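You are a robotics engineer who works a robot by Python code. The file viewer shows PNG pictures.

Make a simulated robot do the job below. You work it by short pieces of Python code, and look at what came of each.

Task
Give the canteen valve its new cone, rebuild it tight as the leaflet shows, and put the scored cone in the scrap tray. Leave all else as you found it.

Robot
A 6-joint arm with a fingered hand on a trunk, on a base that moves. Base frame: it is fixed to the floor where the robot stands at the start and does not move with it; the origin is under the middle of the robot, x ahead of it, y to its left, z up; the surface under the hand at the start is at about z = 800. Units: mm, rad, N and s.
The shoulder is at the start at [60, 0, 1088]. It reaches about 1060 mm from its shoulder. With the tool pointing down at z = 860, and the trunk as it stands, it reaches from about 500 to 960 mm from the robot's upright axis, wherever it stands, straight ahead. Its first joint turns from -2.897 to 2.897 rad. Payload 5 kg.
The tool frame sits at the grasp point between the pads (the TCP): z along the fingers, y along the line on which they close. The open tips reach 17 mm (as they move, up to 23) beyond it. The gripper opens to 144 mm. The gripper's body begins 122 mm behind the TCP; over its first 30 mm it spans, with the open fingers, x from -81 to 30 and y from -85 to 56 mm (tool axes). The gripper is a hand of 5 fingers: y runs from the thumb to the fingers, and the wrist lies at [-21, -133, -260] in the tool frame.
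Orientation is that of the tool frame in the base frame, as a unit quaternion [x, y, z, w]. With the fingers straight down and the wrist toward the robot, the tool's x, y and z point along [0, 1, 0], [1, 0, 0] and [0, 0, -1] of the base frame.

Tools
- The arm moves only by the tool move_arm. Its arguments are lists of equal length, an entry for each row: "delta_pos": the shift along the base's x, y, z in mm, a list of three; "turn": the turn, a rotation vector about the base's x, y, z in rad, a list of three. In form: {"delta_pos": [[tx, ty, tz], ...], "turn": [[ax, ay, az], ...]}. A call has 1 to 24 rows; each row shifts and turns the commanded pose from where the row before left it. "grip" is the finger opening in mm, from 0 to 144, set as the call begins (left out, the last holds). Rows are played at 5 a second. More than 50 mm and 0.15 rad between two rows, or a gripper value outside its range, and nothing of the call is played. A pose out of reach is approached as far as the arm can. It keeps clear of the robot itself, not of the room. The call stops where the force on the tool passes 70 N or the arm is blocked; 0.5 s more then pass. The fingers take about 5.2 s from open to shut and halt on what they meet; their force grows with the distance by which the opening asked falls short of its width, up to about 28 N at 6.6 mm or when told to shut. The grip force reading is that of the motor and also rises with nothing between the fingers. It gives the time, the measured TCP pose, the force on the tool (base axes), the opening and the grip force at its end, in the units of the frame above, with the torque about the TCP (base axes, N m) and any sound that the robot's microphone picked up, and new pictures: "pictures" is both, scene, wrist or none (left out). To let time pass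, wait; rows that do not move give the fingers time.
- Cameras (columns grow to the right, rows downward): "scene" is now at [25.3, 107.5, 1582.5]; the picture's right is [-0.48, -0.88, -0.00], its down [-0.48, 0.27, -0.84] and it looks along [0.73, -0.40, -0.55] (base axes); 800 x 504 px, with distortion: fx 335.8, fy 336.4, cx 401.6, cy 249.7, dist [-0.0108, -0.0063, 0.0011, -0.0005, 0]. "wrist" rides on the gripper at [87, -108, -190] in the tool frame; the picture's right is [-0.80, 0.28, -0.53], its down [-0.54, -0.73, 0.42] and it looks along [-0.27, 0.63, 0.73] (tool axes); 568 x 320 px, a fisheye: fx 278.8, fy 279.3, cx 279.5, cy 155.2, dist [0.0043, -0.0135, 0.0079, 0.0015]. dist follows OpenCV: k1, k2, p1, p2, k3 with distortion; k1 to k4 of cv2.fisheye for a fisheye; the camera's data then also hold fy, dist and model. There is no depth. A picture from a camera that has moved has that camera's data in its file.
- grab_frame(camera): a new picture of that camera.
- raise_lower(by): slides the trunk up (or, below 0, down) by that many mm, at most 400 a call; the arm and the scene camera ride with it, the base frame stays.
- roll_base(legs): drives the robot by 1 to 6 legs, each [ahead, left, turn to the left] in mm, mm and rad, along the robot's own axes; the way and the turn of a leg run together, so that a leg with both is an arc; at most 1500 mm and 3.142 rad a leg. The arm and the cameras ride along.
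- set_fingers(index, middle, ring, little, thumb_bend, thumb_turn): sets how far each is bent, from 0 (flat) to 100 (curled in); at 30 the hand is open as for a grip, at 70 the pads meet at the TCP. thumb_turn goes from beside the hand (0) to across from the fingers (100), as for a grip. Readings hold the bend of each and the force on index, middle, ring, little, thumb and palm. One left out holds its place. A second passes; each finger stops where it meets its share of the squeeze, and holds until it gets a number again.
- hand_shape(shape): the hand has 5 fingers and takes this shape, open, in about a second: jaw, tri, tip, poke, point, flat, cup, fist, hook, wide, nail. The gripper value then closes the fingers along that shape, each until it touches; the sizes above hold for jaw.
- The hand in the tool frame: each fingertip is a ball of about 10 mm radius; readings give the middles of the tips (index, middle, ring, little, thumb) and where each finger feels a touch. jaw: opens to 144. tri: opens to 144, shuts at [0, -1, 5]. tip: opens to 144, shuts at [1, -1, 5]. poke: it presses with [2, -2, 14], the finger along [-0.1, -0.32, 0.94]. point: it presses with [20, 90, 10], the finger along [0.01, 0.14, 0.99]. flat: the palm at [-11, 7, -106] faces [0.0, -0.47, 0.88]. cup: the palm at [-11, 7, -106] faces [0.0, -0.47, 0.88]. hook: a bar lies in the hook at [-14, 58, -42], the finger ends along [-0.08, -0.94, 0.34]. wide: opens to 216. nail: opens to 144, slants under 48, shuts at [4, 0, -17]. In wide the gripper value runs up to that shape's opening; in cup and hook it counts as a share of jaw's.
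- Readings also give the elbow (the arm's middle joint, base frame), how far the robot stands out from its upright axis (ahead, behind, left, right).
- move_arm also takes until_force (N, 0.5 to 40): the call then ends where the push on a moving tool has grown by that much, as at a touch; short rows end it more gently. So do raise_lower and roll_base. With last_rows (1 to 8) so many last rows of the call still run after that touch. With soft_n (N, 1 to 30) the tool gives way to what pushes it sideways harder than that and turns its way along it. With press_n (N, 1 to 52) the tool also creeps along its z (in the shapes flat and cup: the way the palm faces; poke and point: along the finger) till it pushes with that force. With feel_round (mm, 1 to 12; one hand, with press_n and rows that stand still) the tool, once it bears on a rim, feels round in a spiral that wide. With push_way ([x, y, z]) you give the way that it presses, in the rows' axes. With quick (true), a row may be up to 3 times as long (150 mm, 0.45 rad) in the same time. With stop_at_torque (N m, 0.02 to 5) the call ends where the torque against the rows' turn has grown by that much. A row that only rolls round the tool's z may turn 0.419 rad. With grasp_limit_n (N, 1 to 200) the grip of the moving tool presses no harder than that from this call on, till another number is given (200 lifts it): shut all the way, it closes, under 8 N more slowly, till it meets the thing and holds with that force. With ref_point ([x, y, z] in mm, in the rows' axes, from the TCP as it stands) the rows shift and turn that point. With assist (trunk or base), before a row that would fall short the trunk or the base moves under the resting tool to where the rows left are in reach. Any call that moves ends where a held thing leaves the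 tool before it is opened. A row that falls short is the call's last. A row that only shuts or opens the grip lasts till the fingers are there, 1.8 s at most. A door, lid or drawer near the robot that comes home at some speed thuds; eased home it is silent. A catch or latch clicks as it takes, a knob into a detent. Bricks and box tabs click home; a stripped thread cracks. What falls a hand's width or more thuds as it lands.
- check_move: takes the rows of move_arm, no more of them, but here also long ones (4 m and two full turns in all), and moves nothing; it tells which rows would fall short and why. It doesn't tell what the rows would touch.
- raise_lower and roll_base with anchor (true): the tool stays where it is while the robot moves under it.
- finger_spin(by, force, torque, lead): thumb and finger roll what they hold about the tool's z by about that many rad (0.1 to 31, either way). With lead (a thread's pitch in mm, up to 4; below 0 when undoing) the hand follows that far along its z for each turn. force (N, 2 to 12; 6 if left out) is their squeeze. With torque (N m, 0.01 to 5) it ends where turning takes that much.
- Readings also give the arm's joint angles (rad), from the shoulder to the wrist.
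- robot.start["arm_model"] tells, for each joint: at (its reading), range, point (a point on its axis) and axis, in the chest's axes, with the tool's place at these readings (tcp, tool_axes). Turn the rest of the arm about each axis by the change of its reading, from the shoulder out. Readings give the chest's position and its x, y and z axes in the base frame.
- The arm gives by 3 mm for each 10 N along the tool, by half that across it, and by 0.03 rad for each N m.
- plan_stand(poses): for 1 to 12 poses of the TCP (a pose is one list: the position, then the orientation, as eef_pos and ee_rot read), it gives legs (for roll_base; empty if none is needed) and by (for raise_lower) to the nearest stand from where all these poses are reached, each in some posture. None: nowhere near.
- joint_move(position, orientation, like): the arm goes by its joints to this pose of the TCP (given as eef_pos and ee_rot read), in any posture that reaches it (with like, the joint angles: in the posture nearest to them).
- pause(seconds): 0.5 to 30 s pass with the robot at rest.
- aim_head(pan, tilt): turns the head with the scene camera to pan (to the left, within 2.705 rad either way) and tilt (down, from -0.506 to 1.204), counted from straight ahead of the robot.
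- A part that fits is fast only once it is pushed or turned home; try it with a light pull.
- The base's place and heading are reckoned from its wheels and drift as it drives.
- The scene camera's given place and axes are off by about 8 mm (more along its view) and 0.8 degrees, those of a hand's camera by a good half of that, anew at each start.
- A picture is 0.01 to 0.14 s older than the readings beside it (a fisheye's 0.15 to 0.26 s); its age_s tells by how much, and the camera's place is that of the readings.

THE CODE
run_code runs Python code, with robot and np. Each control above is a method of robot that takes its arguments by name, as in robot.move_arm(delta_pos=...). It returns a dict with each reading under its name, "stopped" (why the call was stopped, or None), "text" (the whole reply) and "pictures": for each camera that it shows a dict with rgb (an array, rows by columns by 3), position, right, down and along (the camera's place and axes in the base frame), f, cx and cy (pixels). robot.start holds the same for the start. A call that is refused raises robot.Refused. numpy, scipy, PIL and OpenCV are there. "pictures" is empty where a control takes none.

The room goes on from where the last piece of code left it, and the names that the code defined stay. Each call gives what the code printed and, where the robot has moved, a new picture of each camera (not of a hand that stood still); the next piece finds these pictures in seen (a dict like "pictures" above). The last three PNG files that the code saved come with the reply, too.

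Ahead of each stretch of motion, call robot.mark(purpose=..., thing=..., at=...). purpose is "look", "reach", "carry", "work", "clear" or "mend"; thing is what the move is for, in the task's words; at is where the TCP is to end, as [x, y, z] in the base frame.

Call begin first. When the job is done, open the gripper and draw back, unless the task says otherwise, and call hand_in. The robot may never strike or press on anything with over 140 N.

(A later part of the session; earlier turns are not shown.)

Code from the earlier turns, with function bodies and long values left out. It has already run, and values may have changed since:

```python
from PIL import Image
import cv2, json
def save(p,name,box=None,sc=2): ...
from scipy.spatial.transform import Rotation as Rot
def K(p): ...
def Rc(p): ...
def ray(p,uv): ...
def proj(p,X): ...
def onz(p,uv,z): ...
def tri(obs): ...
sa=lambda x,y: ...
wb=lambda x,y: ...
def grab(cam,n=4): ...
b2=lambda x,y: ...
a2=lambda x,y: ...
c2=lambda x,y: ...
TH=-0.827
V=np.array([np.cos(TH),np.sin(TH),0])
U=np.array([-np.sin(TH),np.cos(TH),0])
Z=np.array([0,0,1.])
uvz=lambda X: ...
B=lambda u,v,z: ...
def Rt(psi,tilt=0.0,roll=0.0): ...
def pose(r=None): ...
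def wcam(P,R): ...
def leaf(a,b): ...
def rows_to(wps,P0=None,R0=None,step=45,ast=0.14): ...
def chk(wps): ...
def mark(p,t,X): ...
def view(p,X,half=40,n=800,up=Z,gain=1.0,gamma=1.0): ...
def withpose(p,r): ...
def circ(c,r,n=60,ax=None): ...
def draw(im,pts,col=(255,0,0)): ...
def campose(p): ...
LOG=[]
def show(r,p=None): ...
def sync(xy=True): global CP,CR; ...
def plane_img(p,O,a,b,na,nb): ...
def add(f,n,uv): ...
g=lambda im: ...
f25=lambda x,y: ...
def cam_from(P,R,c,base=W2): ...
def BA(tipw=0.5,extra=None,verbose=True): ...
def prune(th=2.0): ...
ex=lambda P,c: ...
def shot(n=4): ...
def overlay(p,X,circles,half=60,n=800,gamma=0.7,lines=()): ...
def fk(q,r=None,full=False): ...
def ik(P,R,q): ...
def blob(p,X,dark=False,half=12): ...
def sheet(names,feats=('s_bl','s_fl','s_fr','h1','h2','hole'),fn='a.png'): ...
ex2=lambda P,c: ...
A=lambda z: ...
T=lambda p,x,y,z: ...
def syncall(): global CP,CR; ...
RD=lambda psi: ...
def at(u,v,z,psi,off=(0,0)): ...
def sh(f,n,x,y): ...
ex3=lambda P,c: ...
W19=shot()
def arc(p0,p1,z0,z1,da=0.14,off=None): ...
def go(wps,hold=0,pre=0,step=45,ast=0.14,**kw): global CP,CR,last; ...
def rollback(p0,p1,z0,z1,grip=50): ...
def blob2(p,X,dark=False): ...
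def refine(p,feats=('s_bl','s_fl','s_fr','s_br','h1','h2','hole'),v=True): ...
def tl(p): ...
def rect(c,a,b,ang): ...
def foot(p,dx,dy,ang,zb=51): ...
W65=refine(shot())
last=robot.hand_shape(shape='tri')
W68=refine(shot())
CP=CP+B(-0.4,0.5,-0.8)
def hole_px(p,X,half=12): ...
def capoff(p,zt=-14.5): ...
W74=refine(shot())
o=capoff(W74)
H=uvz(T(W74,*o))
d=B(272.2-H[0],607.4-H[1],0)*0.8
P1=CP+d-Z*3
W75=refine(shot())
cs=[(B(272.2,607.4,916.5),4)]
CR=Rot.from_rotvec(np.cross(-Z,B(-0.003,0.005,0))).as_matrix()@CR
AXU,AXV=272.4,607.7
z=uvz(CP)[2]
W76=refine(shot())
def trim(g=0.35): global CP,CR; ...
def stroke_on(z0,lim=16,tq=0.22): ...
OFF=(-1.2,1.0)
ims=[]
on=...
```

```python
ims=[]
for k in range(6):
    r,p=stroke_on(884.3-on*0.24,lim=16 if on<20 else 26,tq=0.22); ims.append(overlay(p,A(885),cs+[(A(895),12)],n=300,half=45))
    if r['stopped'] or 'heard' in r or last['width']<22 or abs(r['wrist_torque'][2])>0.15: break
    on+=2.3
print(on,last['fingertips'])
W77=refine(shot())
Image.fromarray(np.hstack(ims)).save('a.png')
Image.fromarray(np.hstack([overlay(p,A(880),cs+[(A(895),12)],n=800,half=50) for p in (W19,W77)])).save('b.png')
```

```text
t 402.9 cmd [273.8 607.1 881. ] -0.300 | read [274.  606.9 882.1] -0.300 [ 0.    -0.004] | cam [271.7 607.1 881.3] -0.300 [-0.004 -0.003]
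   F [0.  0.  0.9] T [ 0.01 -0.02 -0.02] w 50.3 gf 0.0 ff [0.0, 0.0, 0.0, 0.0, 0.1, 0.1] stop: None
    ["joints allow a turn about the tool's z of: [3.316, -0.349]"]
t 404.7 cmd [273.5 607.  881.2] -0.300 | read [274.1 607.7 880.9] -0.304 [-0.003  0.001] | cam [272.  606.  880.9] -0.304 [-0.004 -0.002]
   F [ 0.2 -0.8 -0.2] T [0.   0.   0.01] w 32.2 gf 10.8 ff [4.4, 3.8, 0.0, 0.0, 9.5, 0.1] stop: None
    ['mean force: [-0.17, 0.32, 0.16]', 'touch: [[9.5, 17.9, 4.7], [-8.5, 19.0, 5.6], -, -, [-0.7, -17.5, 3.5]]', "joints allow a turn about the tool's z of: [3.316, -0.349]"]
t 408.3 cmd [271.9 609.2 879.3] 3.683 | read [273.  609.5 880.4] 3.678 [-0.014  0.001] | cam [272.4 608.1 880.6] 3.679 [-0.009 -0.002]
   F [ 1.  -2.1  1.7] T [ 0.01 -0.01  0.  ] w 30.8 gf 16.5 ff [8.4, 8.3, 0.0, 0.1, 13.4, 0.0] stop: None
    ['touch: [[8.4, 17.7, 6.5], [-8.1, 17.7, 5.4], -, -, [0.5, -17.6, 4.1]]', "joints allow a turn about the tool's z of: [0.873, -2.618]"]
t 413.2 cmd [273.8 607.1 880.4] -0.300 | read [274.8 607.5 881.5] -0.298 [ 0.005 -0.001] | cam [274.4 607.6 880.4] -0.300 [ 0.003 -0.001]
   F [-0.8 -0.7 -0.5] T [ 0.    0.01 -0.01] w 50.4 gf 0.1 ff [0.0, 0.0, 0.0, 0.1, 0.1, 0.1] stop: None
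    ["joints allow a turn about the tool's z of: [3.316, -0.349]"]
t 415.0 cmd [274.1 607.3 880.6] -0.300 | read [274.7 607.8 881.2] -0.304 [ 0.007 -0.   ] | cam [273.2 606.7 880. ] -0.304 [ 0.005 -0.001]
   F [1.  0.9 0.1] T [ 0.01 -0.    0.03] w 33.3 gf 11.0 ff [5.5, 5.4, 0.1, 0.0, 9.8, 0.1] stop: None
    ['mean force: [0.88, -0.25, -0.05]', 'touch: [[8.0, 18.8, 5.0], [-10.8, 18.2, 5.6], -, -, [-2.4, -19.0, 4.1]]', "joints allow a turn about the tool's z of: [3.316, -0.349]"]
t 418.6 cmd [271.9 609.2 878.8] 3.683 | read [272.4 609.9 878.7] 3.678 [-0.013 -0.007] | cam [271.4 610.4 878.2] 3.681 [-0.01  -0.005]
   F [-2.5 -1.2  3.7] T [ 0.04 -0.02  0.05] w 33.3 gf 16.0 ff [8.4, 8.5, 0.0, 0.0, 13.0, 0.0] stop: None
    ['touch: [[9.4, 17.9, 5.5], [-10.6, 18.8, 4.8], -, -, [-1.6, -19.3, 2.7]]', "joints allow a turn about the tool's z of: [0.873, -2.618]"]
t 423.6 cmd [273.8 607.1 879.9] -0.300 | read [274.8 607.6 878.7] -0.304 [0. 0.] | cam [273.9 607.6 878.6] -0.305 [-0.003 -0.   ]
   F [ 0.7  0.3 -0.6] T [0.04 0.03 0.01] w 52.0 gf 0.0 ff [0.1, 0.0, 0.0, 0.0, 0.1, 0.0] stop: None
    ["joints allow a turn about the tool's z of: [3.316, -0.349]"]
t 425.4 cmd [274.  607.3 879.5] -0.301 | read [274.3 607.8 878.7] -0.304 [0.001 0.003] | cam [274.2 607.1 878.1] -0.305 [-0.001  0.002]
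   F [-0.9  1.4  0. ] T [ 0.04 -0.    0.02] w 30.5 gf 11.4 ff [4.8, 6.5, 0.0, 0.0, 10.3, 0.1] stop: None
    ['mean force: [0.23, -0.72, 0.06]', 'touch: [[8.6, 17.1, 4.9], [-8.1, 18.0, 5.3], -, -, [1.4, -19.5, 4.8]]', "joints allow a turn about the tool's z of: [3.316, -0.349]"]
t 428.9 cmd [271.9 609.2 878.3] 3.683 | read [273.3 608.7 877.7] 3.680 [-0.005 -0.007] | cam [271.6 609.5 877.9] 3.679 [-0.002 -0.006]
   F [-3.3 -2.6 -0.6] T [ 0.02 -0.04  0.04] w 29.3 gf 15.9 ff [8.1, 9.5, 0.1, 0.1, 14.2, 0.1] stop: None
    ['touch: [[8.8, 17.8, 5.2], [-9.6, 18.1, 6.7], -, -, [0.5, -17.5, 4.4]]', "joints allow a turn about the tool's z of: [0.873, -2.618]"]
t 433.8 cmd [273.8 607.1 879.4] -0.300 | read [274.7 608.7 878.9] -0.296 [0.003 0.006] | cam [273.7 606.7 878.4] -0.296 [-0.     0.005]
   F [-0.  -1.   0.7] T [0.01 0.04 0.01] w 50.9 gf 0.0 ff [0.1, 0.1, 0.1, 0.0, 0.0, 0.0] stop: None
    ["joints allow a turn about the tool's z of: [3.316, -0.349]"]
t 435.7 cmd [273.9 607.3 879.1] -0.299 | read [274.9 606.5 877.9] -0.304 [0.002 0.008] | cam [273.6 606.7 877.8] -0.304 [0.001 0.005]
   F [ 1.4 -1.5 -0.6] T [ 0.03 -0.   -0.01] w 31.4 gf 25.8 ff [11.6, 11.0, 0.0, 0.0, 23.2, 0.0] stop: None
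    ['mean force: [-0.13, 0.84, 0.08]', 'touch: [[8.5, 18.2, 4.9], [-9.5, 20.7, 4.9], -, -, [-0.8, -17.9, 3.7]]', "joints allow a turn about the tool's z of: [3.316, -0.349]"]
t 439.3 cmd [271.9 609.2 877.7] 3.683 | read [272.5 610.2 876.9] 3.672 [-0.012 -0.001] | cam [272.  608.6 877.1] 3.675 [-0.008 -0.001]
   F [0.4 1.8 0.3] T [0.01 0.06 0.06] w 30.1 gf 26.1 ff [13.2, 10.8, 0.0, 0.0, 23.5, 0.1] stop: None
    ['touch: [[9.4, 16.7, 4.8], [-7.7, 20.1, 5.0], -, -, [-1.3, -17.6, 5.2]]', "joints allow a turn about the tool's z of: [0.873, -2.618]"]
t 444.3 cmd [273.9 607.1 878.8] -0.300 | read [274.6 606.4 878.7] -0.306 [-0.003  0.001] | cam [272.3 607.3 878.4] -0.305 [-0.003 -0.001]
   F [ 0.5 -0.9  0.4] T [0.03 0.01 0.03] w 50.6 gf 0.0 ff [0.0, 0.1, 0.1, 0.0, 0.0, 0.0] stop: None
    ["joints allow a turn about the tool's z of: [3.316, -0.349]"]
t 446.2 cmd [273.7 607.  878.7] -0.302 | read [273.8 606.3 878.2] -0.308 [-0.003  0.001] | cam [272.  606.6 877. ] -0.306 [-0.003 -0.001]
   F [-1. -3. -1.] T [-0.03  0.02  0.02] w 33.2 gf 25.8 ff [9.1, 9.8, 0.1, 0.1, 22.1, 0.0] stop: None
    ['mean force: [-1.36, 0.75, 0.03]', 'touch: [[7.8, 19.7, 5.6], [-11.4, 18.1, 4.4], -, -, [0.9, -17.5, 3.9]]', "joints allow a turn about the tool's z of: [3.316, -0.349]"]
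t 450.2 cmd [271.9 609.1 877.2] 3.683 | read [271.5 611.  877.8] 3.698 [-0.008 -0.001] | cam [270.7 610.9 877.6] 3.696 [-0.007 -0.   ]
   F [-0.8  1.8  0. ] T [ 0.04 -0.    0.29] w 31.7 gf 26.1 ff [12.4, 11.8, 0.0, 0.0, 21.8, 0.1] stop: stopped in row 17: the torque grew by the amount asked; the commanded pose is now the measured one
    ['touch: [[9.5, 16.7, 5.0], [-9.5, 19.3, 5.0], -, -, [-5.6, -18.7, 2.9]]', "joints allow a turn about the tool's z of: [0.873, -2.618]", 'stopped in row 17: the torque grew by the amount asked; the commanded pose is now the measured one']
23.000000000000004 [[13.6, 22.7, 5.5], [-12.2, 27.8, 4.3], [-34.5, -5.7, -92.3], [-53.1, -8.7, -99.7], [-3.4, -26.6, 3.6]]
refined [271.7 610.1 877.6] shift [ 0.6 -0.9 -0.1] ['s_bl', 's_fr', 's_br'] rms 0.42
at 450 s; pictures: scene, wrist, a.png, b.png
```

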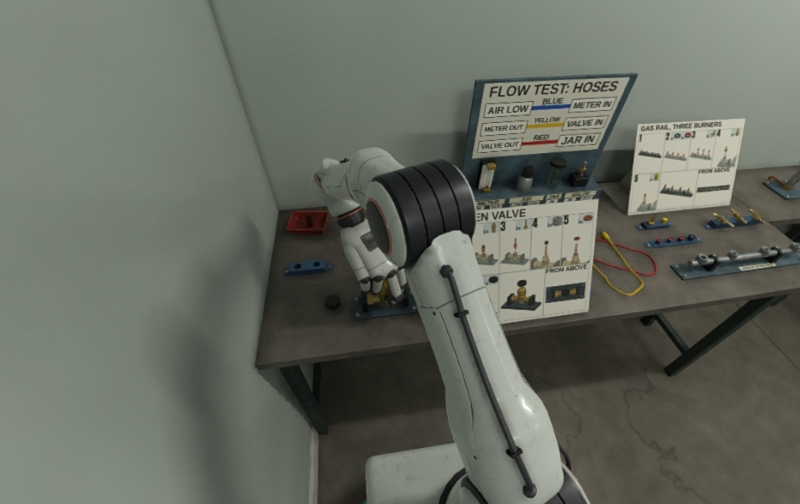

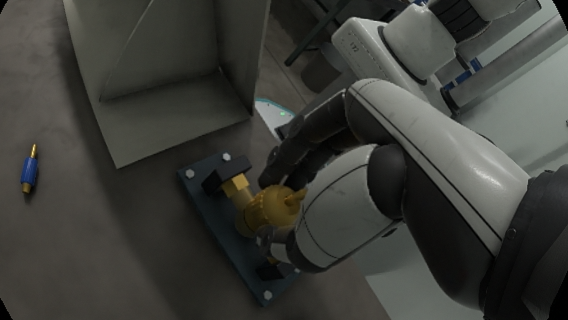

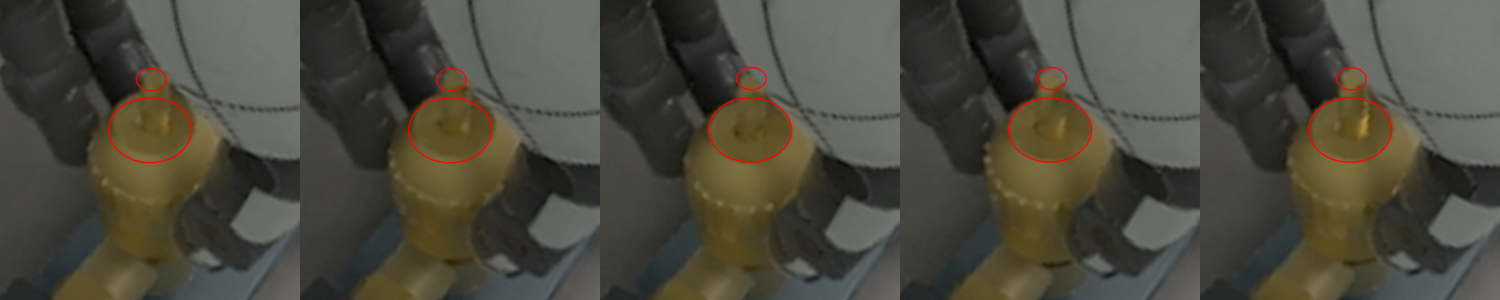

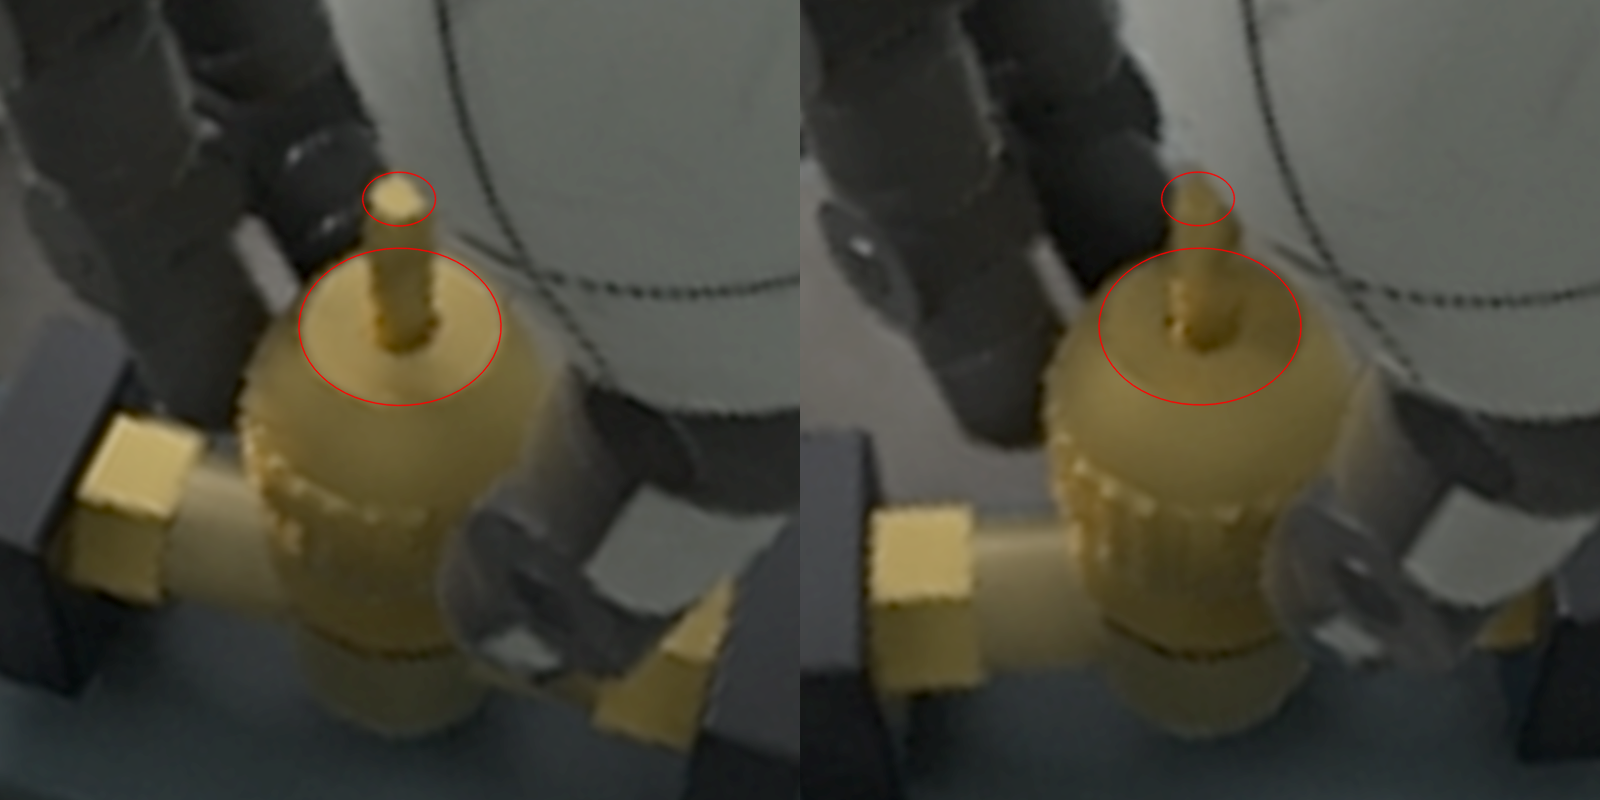

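```python
syncall()
def spin(da,n): return [(CP,Rot.from_rotvec(Z*da*i).as_matrix()@CR) for i in range(1,n+1)]
go(spin(-0.04,5),hold=2,grip=0,grasp_limit_n=200,stop_at_torque=0.35)
print(last['fingertips'])
```

```text
t 451.7 cmd [271.1 611.  877.7] 3.497 | read [272.1 610.2 877.5] 3.506 [-0.016  0.001] | cam [270.6 610.3 877. ] 3.505 [-0.011  0.   ]
   F [-1.3  2.9  0.6] T [ 0.03 -0.02  0.46] w 31.0 gf 28.6 ff [14.2, 10.8, 0.0, 0.0, 22.9, 0.1] stop: None
    ['mean force: [0.11, -1.87, 0.34]', 'touch: [[8.7, 16.7, 5.1], [-9.4, 19.6, 5.1], -, -, [-2.3, -16.5, 4.2]]', "joints allow a turn about the tool's z of: [0.698, -2.793]"]
[[12.0, 22.6, 4.7], [-13.0, 27.8, 5.3], [-34.5, -5.7, -92.3], [-53.1, -8.7, -99.7], [-2.6, -24.1, 4.0]]
at 452 s; pictures: scene, wrist
```

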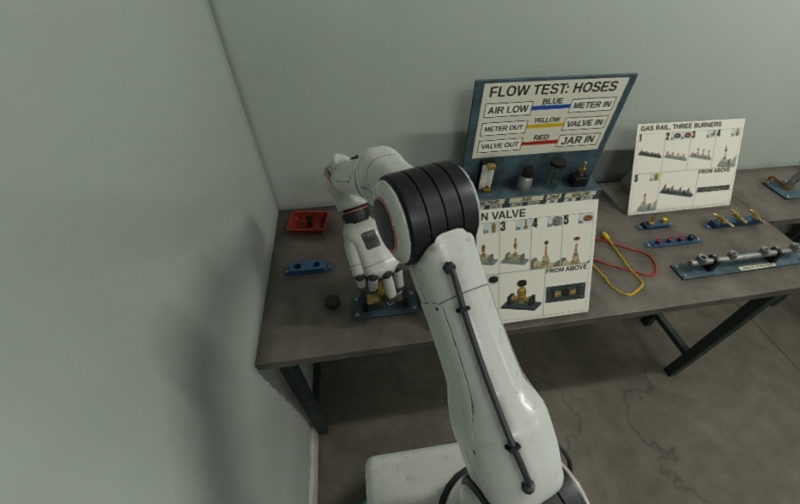

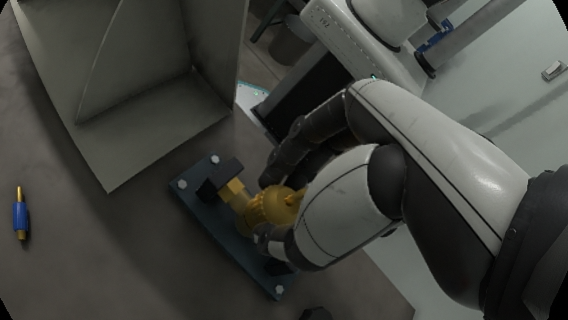

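```python
Wa=shot()
go(spin(-0.04,4),hold=2,stop_at_torque=0.2)
print(last['fingertips'])
Wb=shot()
Image.fromarray(np.hstack([overlay(p,A(880),[],n=600,half=40) for p in (W77,Wa,Wb)])).save('b.png')
```

```text
t 453.2 cmd [271.1 611.  877.7] 3.337 | read [270.4 610.5 877.2] 3.401 [-0.016 -0.002] | cam [268.4 609.6 877.4] 3.403 [-0.013 -0.004]
   F [-0.4  1.8  0.2] T [-0.01 -0.01  0.55] w 30.2 gf 28.1 ff [16.6, 12.6, 0.1, 0.1, 24.5, 0.0] stop: stopped in row 4: the torque grew by the amount asked; the commanded pose is now the measured one
    ['touch: [[8.3, 17.1, 5.1], [-10.0, 19.8, 4.1], -, -, [-2.2, -17.3, 4.2]]', "joints allow a turn about the tool's z of: [0.698, -2.967]", 'stopped in row 4: the torque grew by the amount asked; the commanded pose is now the measured one']
[[12.0, 22.6, 4.7], [-13.1, 26.0, 4.9], [-34.5, -5.7, -92.3], [-53.1, -8.7, -99.7], [-2.6, -24.1, 4.0]]
at 453 s; pictures: scene, wrist, b.png
```

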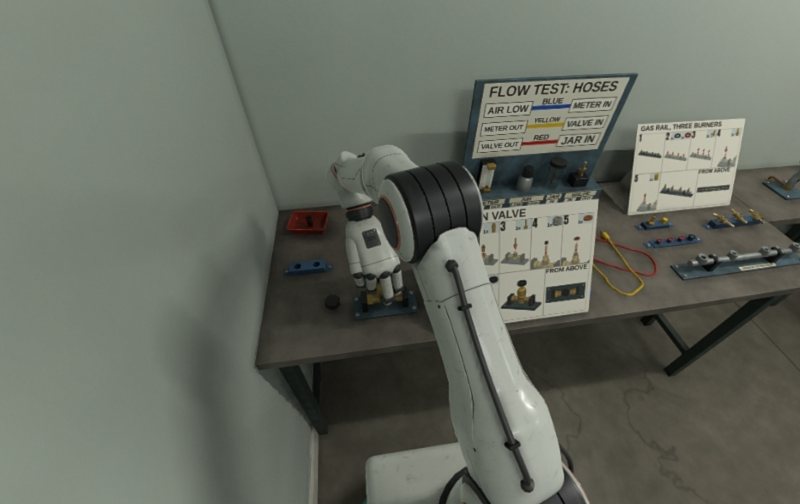

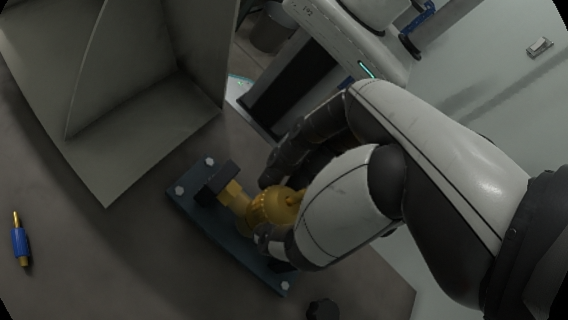

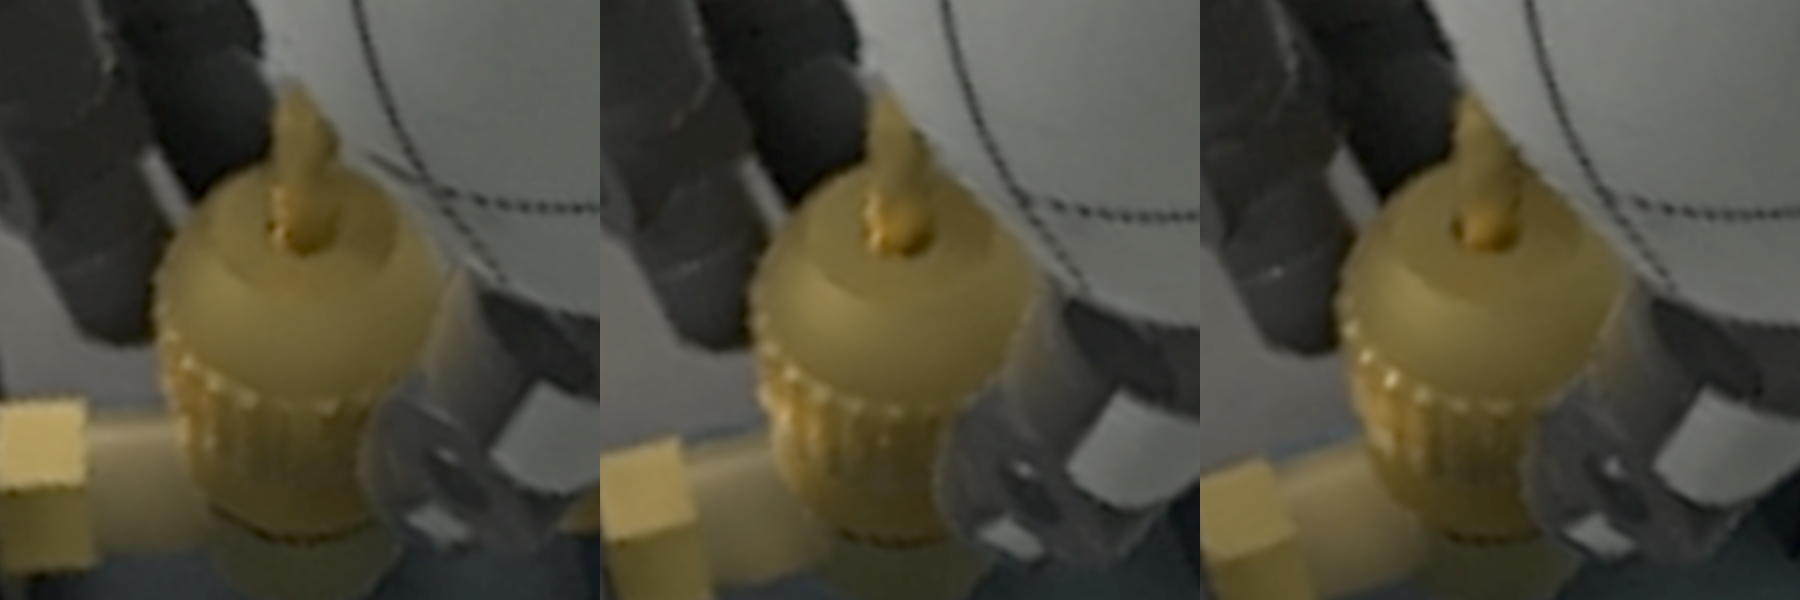

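```python
syncall()
mark('clear','cap',A(950))
psi_now=np.arctan2(CR[1,1],CR[0,1])-TH-2*np.pi; print(psi_now)
go([(CP+Z*20,Rt(psi_now+0.1),20),(A(950),Rt(-2.2),18)],pre=3,grip=58)
mark('reach','knob',B(412,629,816))
go([(B(330,615,955),Rt(-1.2)),(B(400,626,915),Rt(-0.45)),(B(412,629,880),Rt(-0.25),20)],grip=58)
W78=refine(shot())
def top(p,c,half=30,n=600):
    k=2*half/n; im=plane_img(p,c+U*half+V*half,-U*k,-V*k,n,n)[0]
    im=(255*(np.clip(im/255.*2,0,1))**.7).astype(np.uint8); cv2.circle(im,(n//2,n//2),int(19/k),(255,0,0),1); return im
KC=B(412,629,816.5)
Image.fromarray(np.hstack([top(p,KC) for p in (W68,W65,W78)])).save('a.png')
```

```text
-2.881266751460748
t 456.5 cmd [272.4 607.6 950. ] -2.200 | read [272.6 609.1 951.1] -2.216 [-0.005 -0.006] | cam [272.1 608.4 949. ] -2.215 [-0.    -0.005]
   F [0.6 0.7 0.1] T [0.03 0.06 0.01] w 59.5 gf 0.0 ff [0.0, 0.1, 0.0, 0.1, 0.1, 0.0] stop: None
    ["joints allow a turn about the tool's z of: [1.396, -2.094]"]
t 460.3 cmd [412. 629. 880.] -0.250 | read [413.4 629.3 879.2] -0.269 [-0.003 -0.002] | cam [412.5 630.9 879.9] -0.265 [-0.007 -0.001]
   F [0.3 1.1 0.3] T [-0.04 -0.01  0.  ] w 59.5 gf 0.1 ff [0.0, 0.0, 0.1, 0.0, 0.0, 0.0] stop: None
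    ["joints allow a turn about the tool's z of: [3.142, -0.524]"]
refined [412.2 628.4 879.1] shift [-0.7 -1.7 -0.5] ['s_fr', 'h1', 'h2', 'hole'] rms 1.65
at 460 s; pictures: scene, wrist, a.png
```

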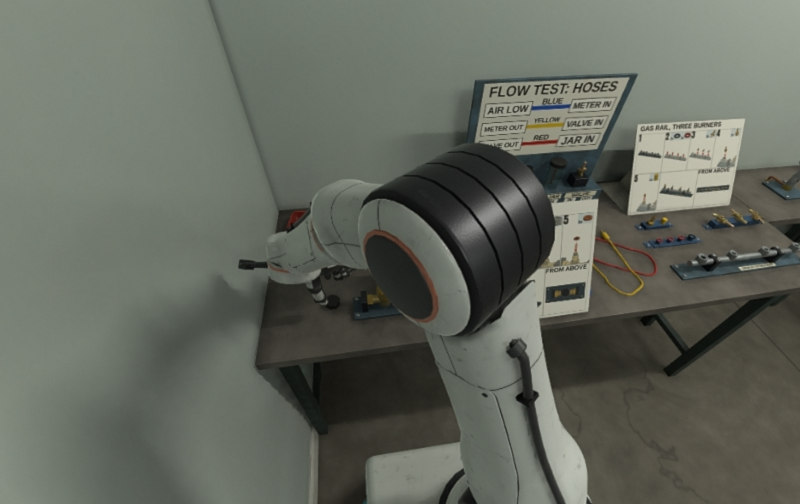

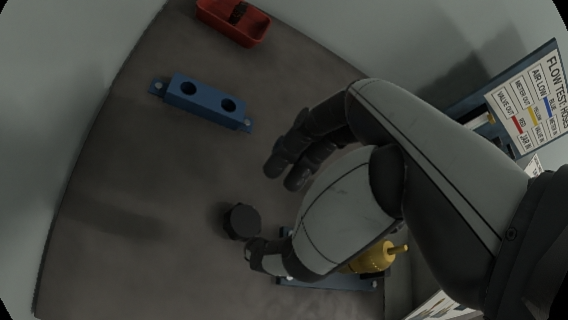

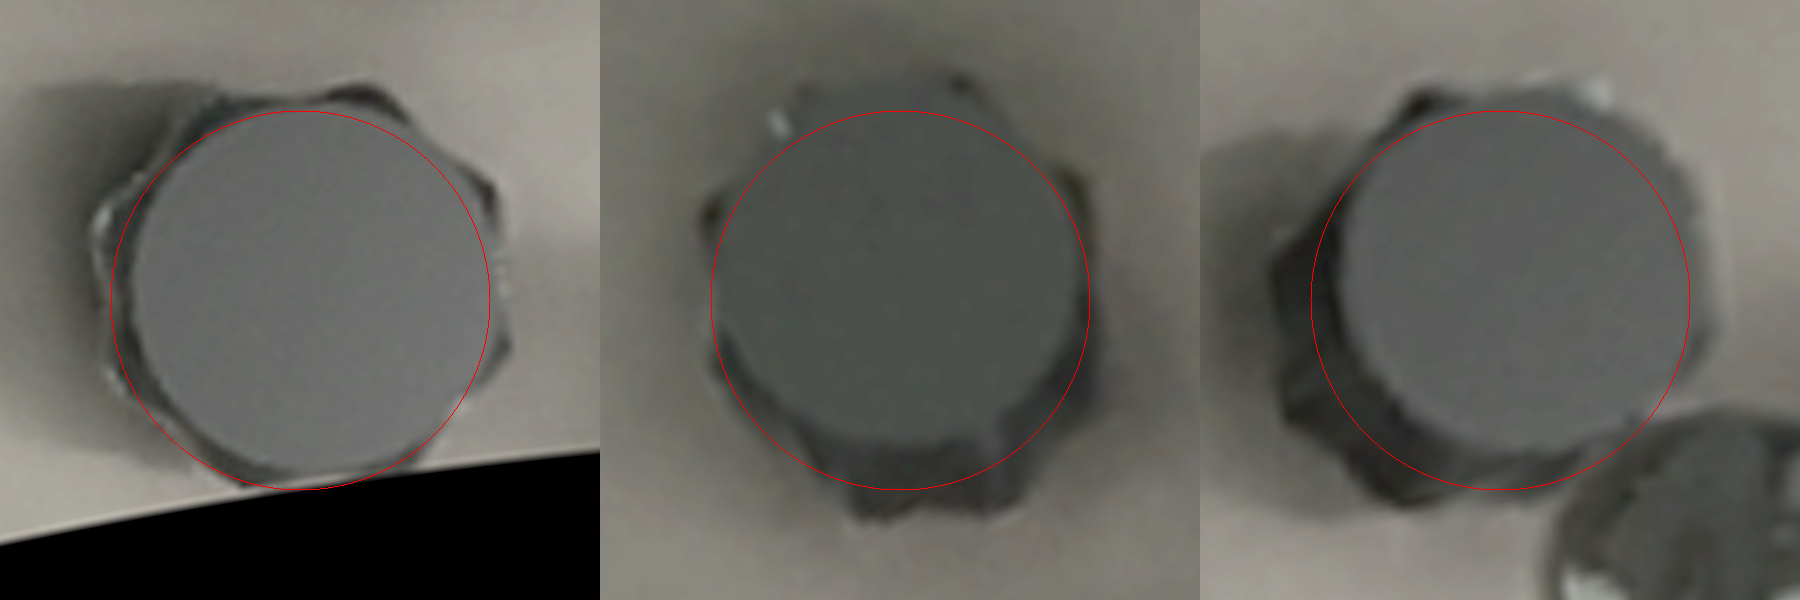

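```python
trim(0.7); CP=B(412.5,629.5,879.4)
KC=B(411.7,630.4,821.5); KO=(-0.3,2.2)
go([at(411.7,630.4,835,-0.28,KO)+(12,),at(411.7,630.4,819,-0.28,KO)+(4,)],until_force=4,grip=56)
W79=refine(shot(),('h1','h2','hole','s_fl'))
Image.fromarray(np.hstack([top(W79,KC,n=800),overlay(W79,KC-Z*8,[(KC,18.3),(KC-Z*15,18.3)],n=800,half=45,gamma=.55,lines=[(T(W79,*KO,-20),T(W79,*KO,20))])])).save('a.png')
```

```text
t 463.2 cmd [412.6 628.4 819. ] -0.280 | read [413.6 628.  819.6] -0.286 [ 0.005 -0.002] | cam [412.  627.  819.6] -0.288 [ 0.001 -0.004]
   F [-0.1  0.2  0.3] T [ 0.02 -0.02 -0.02] w 56.7 gf 0.1 ff [0.0, 0.0, 0.0, 0.0, 0.0, 0.0] stop: None
    ["joints allow a turn about the tool's z of: [2.967, -0.524]"]
refined [412.8 627.7 821.2] shift [-0.   0.2  1.6] ['h1', 'h2', 'hole'] rms 0.69
at 463 s; pictures: scene, wrist, a.png
```

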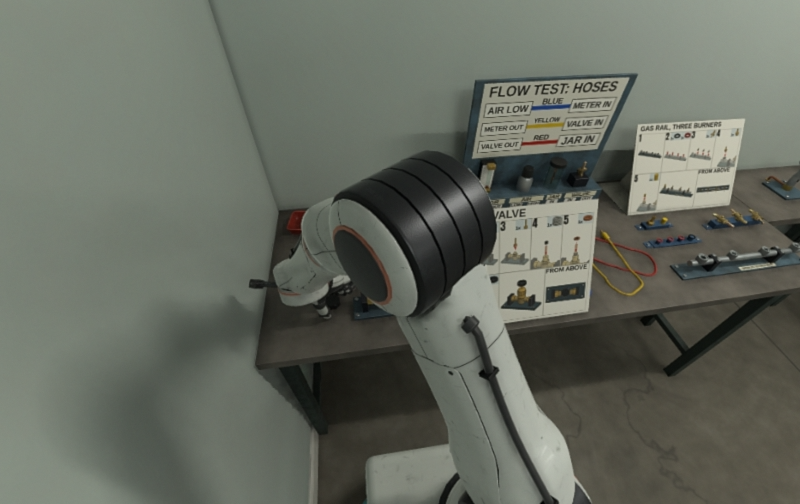

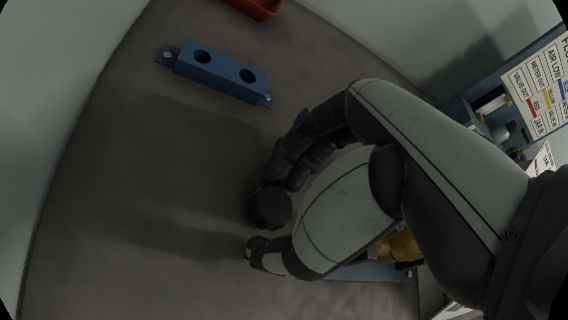

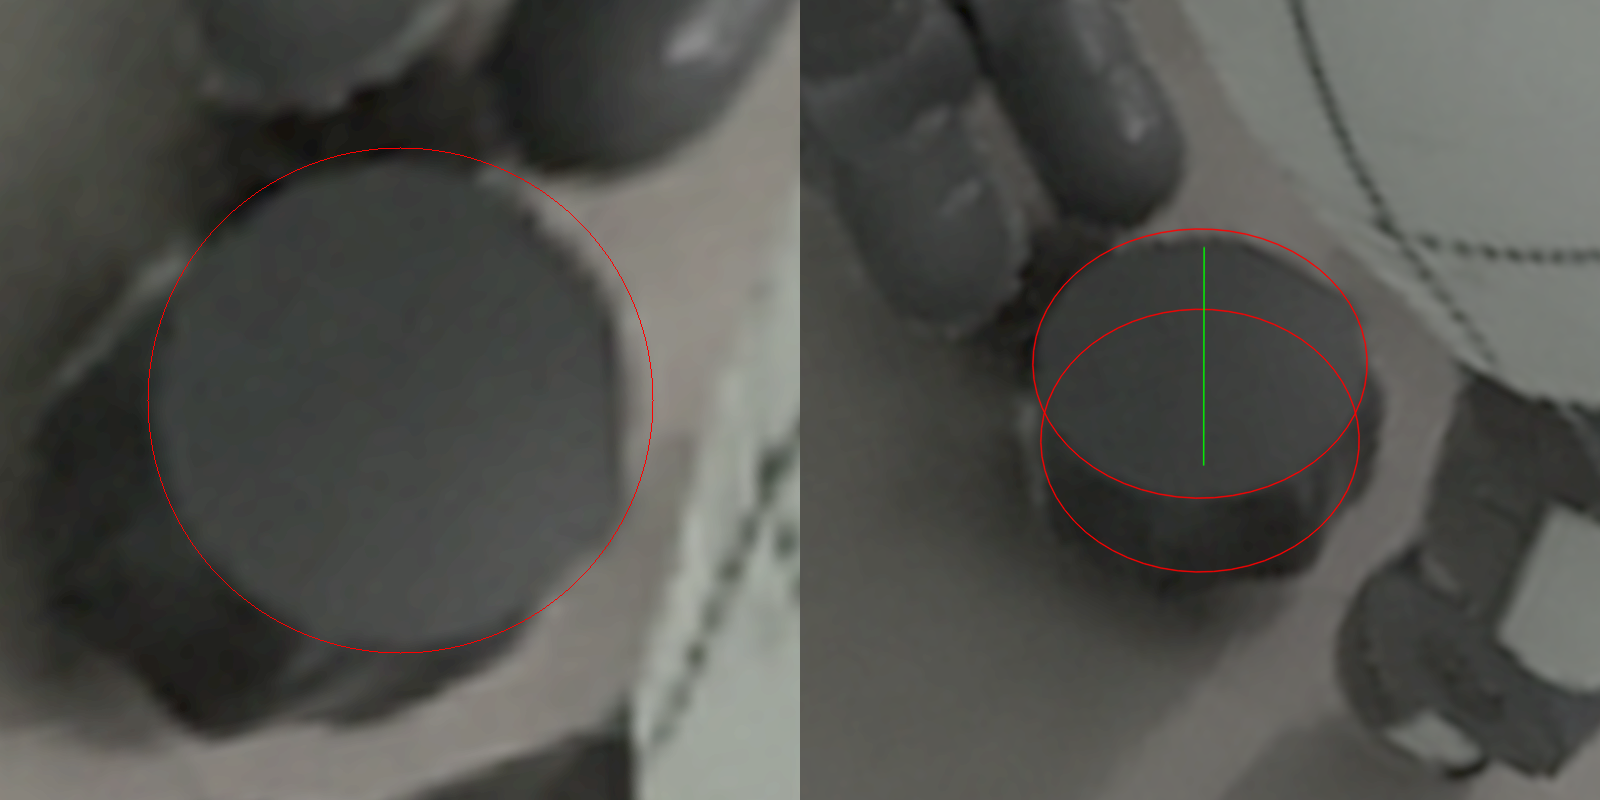

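```python
CP=CP+B(0.2,-0.7,1.2)
go([at(411.9,630.4,819,-0.28,KO)],hold=7,grip=20,grasp_limit_n=18); print(last['fingertips'])
W80=shot()
ims=[]
if last['width']>25:
    mark('carry','knob',A(923))
    go([(CP+Z*16,Rt(-0.28),6),(B(405,627,900),Rt(-0.28),25)]); print(last['fingertips'])
W81=shot()
def kov(p,o=KO,zt=-2.3,n=800):
    return overlay(p,T(p,0,0,5),[(T(p,*o,zt),18.3),(T(p,*o,zt+15),18.3)],n=n,half=35,gamma=.5)
Image.fromarray(np.hstack([kov(W80),kov(W81)])).save('a.png')
```

```text
t 465.3 cmd [412.8 628.4 819. ] -0.280 | read [413.4 628.7 817.9] -0.286 [ 0.004 -0.002] | cam [411.9 630.4 817.8] -0.284 [ 0.    -0.005]
   F [ 1.  -0.5 -0.1] T [0.   0.01 0.01] w 33.9 gf 18.0 ff [7.5, 8.1, 0.1, 0.1, 15.2, 0.0] stop: None
    ['mean force: [0.09, -0.08, 0.3]', 'touch: [[8.9, 18.5, 5.1], [-9.1, 19.4, 5.1], -, -, [1.3, -19.2, 3.9]]', "joints allow a turn about the tool's z of: [2.967, -0.524]"]
[[12.9, 26.3, 5.2], [-12.5, 25.8, 5.3], [-35.8, -7.8, -92.8], [-52.5, -8.4, -99.8], [0.2, -28.0, 3.9]]
t 467.0 cmd [405. 627. 900.] -0.280 | read [405.4 626.8 899.6] -0.288 [ 0.005 -0.002] | cam [404.5 626.3 898.9] -0.288 [ 0.002 -0.003]
   F [ 0.1 -0.5 -0.9] T [-0.01  0.03  0.  ] w 33.9 gf 18.0 ff [7.7, 8.1, 0.0, 0.1, 15.3, 0.1] stop: None
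    ['touch: [[8.7, 19.3, 5.5], [-8.6, 18.6, 5.2], -, -, [1.0, -19.1, 3.9]]', "joints allow a turn about the tool's z of: [3.142, -0.524]"]
[[12.9, 26.3, 5.2], [-12.5, 25.8, 5.3], [-36.1, -5.4, -92.6], [-52.4, -8.1, -100.8], [0.2, -28.0, 3.9]]
at 467 s; pictures: scene, wrist, a.png
```

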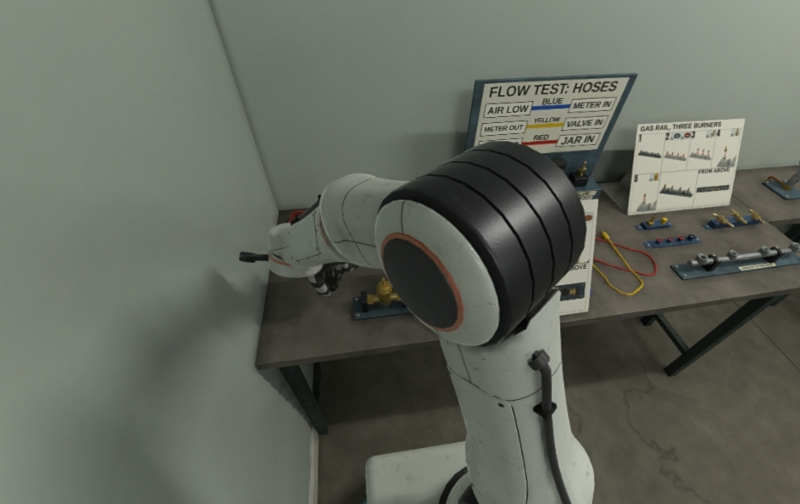

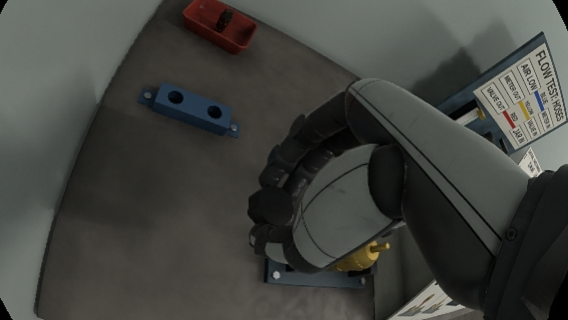

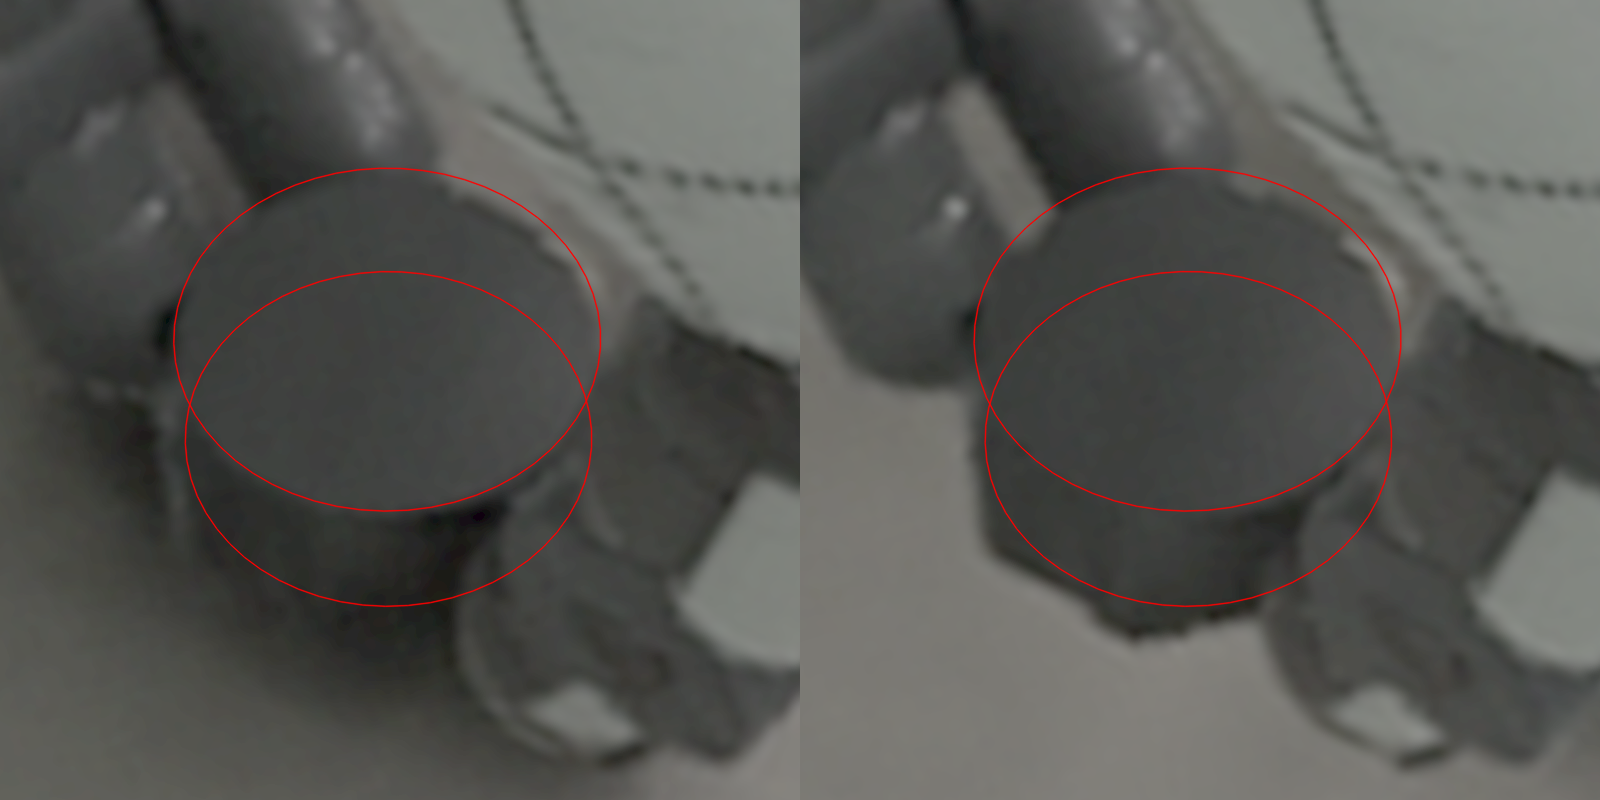

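```python
KO=(0,1.7); CR=Rot.from_rotvec(np.cross(-Z,B(0.003,-0.002,0))-0.006*Z).as_matrix()@CR
go([(B(375,622,950),Rt(-0.28),30),(B(295,610,958),Rt(-0.28),28),at(272.3,607.6,950,-0.28,KO)+(12,),at(272.3,607.6,940,-0.28,KO)+(4,)],hold=1)
W82=refine(shot()); print(uvz(T(W82,*KO,18.3)),uvz(W82['R'][:,2]))
Image.fromarray(np.hstack([kov(W82,KO),overlay(W82,A(905),[(A(895),12),(A(895),4.2),(A(884),19.5),(T(W82,*KO,45),4)],n=800,half=40,gamma=.6)])).save('a.png')
```

```text
t 469.7 cmd [272.8 606.  940. ] -0.280 | read [273.4 606.  939.7] -0.276 [-0.005  0.002] | cam [272.6 606.4 938.8] -0.278 [-0.006  0.001]
   F [ 0.5 -0.1 -0.1] T [-0.01  0.01 -0.02] w 33.7 gf 18.0 ff [7.6, 8.2, 0.0, 0.0, 15.2, 0.0] stop: None
    ['touch: [[9.2, 19.2, 4.6], [-9.0, 19.3, 4.8], -, -, [1.5, -19.3, 3.5]]', "joints allow a turn about the tool's z of: [3.316, -0.175]"]
refined [272.2 606.6 939.2] shift [-0.8  0.4 -0.1] ['s_bl', 's_fl', 'h1', 'h2', 'hole'] rms 0.43
[271.603 608.225 920.858] [-0.006  0.001 -1.   ]
at 470 s; pictures: scene, wrist, a.png
```

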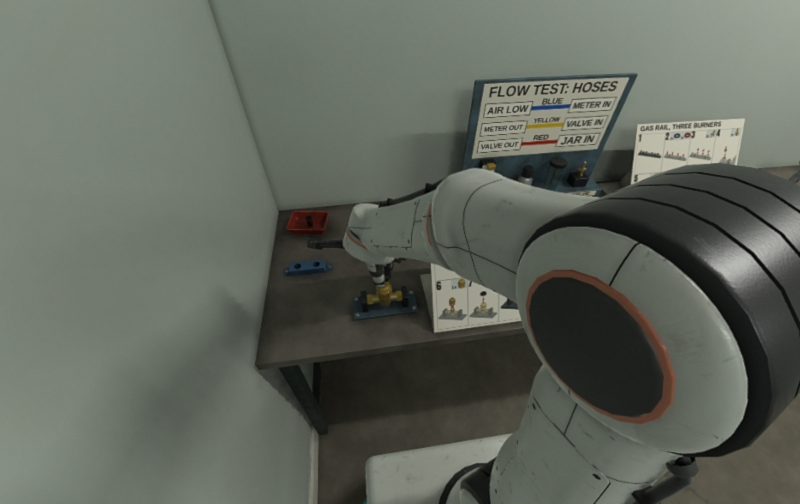

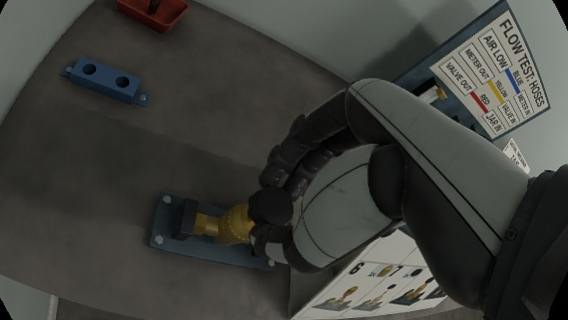

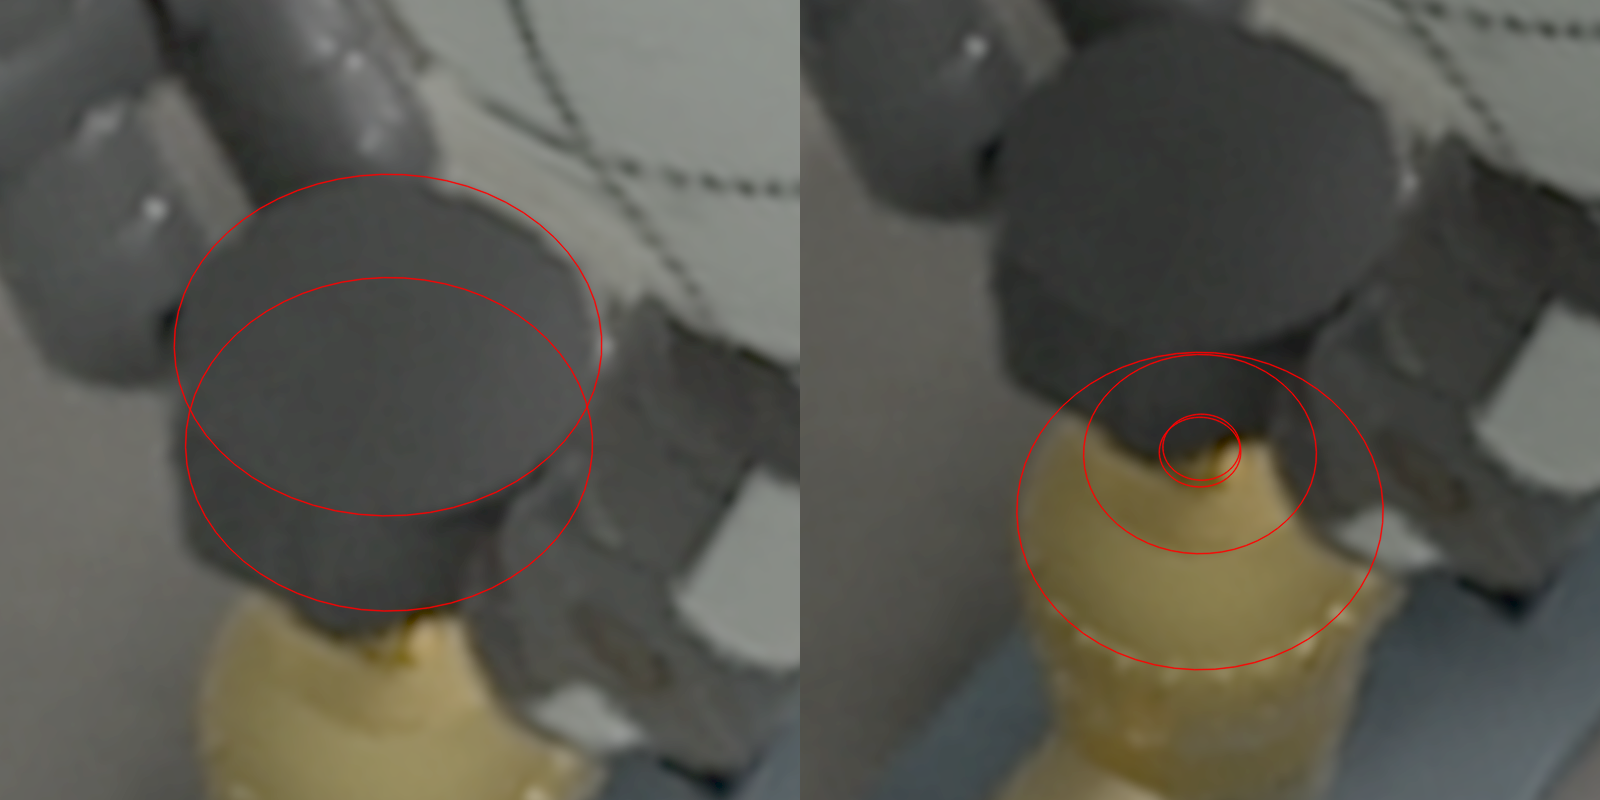

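```python
P1=CP+B(0.6,-0.5,-2)
mark('work','knob (press on)',A(923))
go([(P1,Rt(-0.28),1.2),(P1-Z*19,Rt(-0.28),1.2)],until_force=4)
W83=refine(shot()); print(last['fingertips'],uvz(T(W83,*KO,-2.5)))
Image.fromarray(np.hstack([kov(W83,KO),overlay(W83,A(905),[(A(925.8),18.3),(A(884),19.5)],n=800,half=40,gamma=.6)])).save('a.png')
```

```text
t 473.8 cmd [273.4 605.4 919. ] -0.280 | read [272.4 605.7 924.3] -0.278 [-0.002  0.003] | cam [272.4 605.5 922.4] -0.276 [-0.001  0.001]
   F [-0.8  0.7  0.7] T [-0.06 -0.03  0.01] w 33.7 gf 17.7 ff [7.5, 8.3, 0.0, 0.0, 15.3, 0.1] stop: stopped in row 18: the force on the tool changed by as much as was asked; the commanded pose now lies on the row's line, as far along as the tool got
    ['touch: [[9.2, 18.6, 4.7], [-9.8, 19.5, 5.2], -, -, [0.0, -19.6, 3.8]]', "joints allow a turn about the tool's z of: [3.316, -0.175]", 'heard: snap', "stopped in row 18: the force on the tool changed by as much as was asked; the commanded pose now lies on the row's line, as far along as the tool got"]
refined [272.8 605.9 923.3] shift [ 0.4  0.3 -0. ] ['s_bl', 's_fl', 'h1', 'h2', 'hole'] rms 0.26
[[12.6, 25.3, 5.3], [-13.2, 25.3, 4.3], [-36.1, -5.4, -92.6], [-52.4, -8.1, -100.8], [-0.7, -28.2, 4.0]] [272.371 607.52  925.817]
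at 474 s; pictures: scene, wrist, a.png
```

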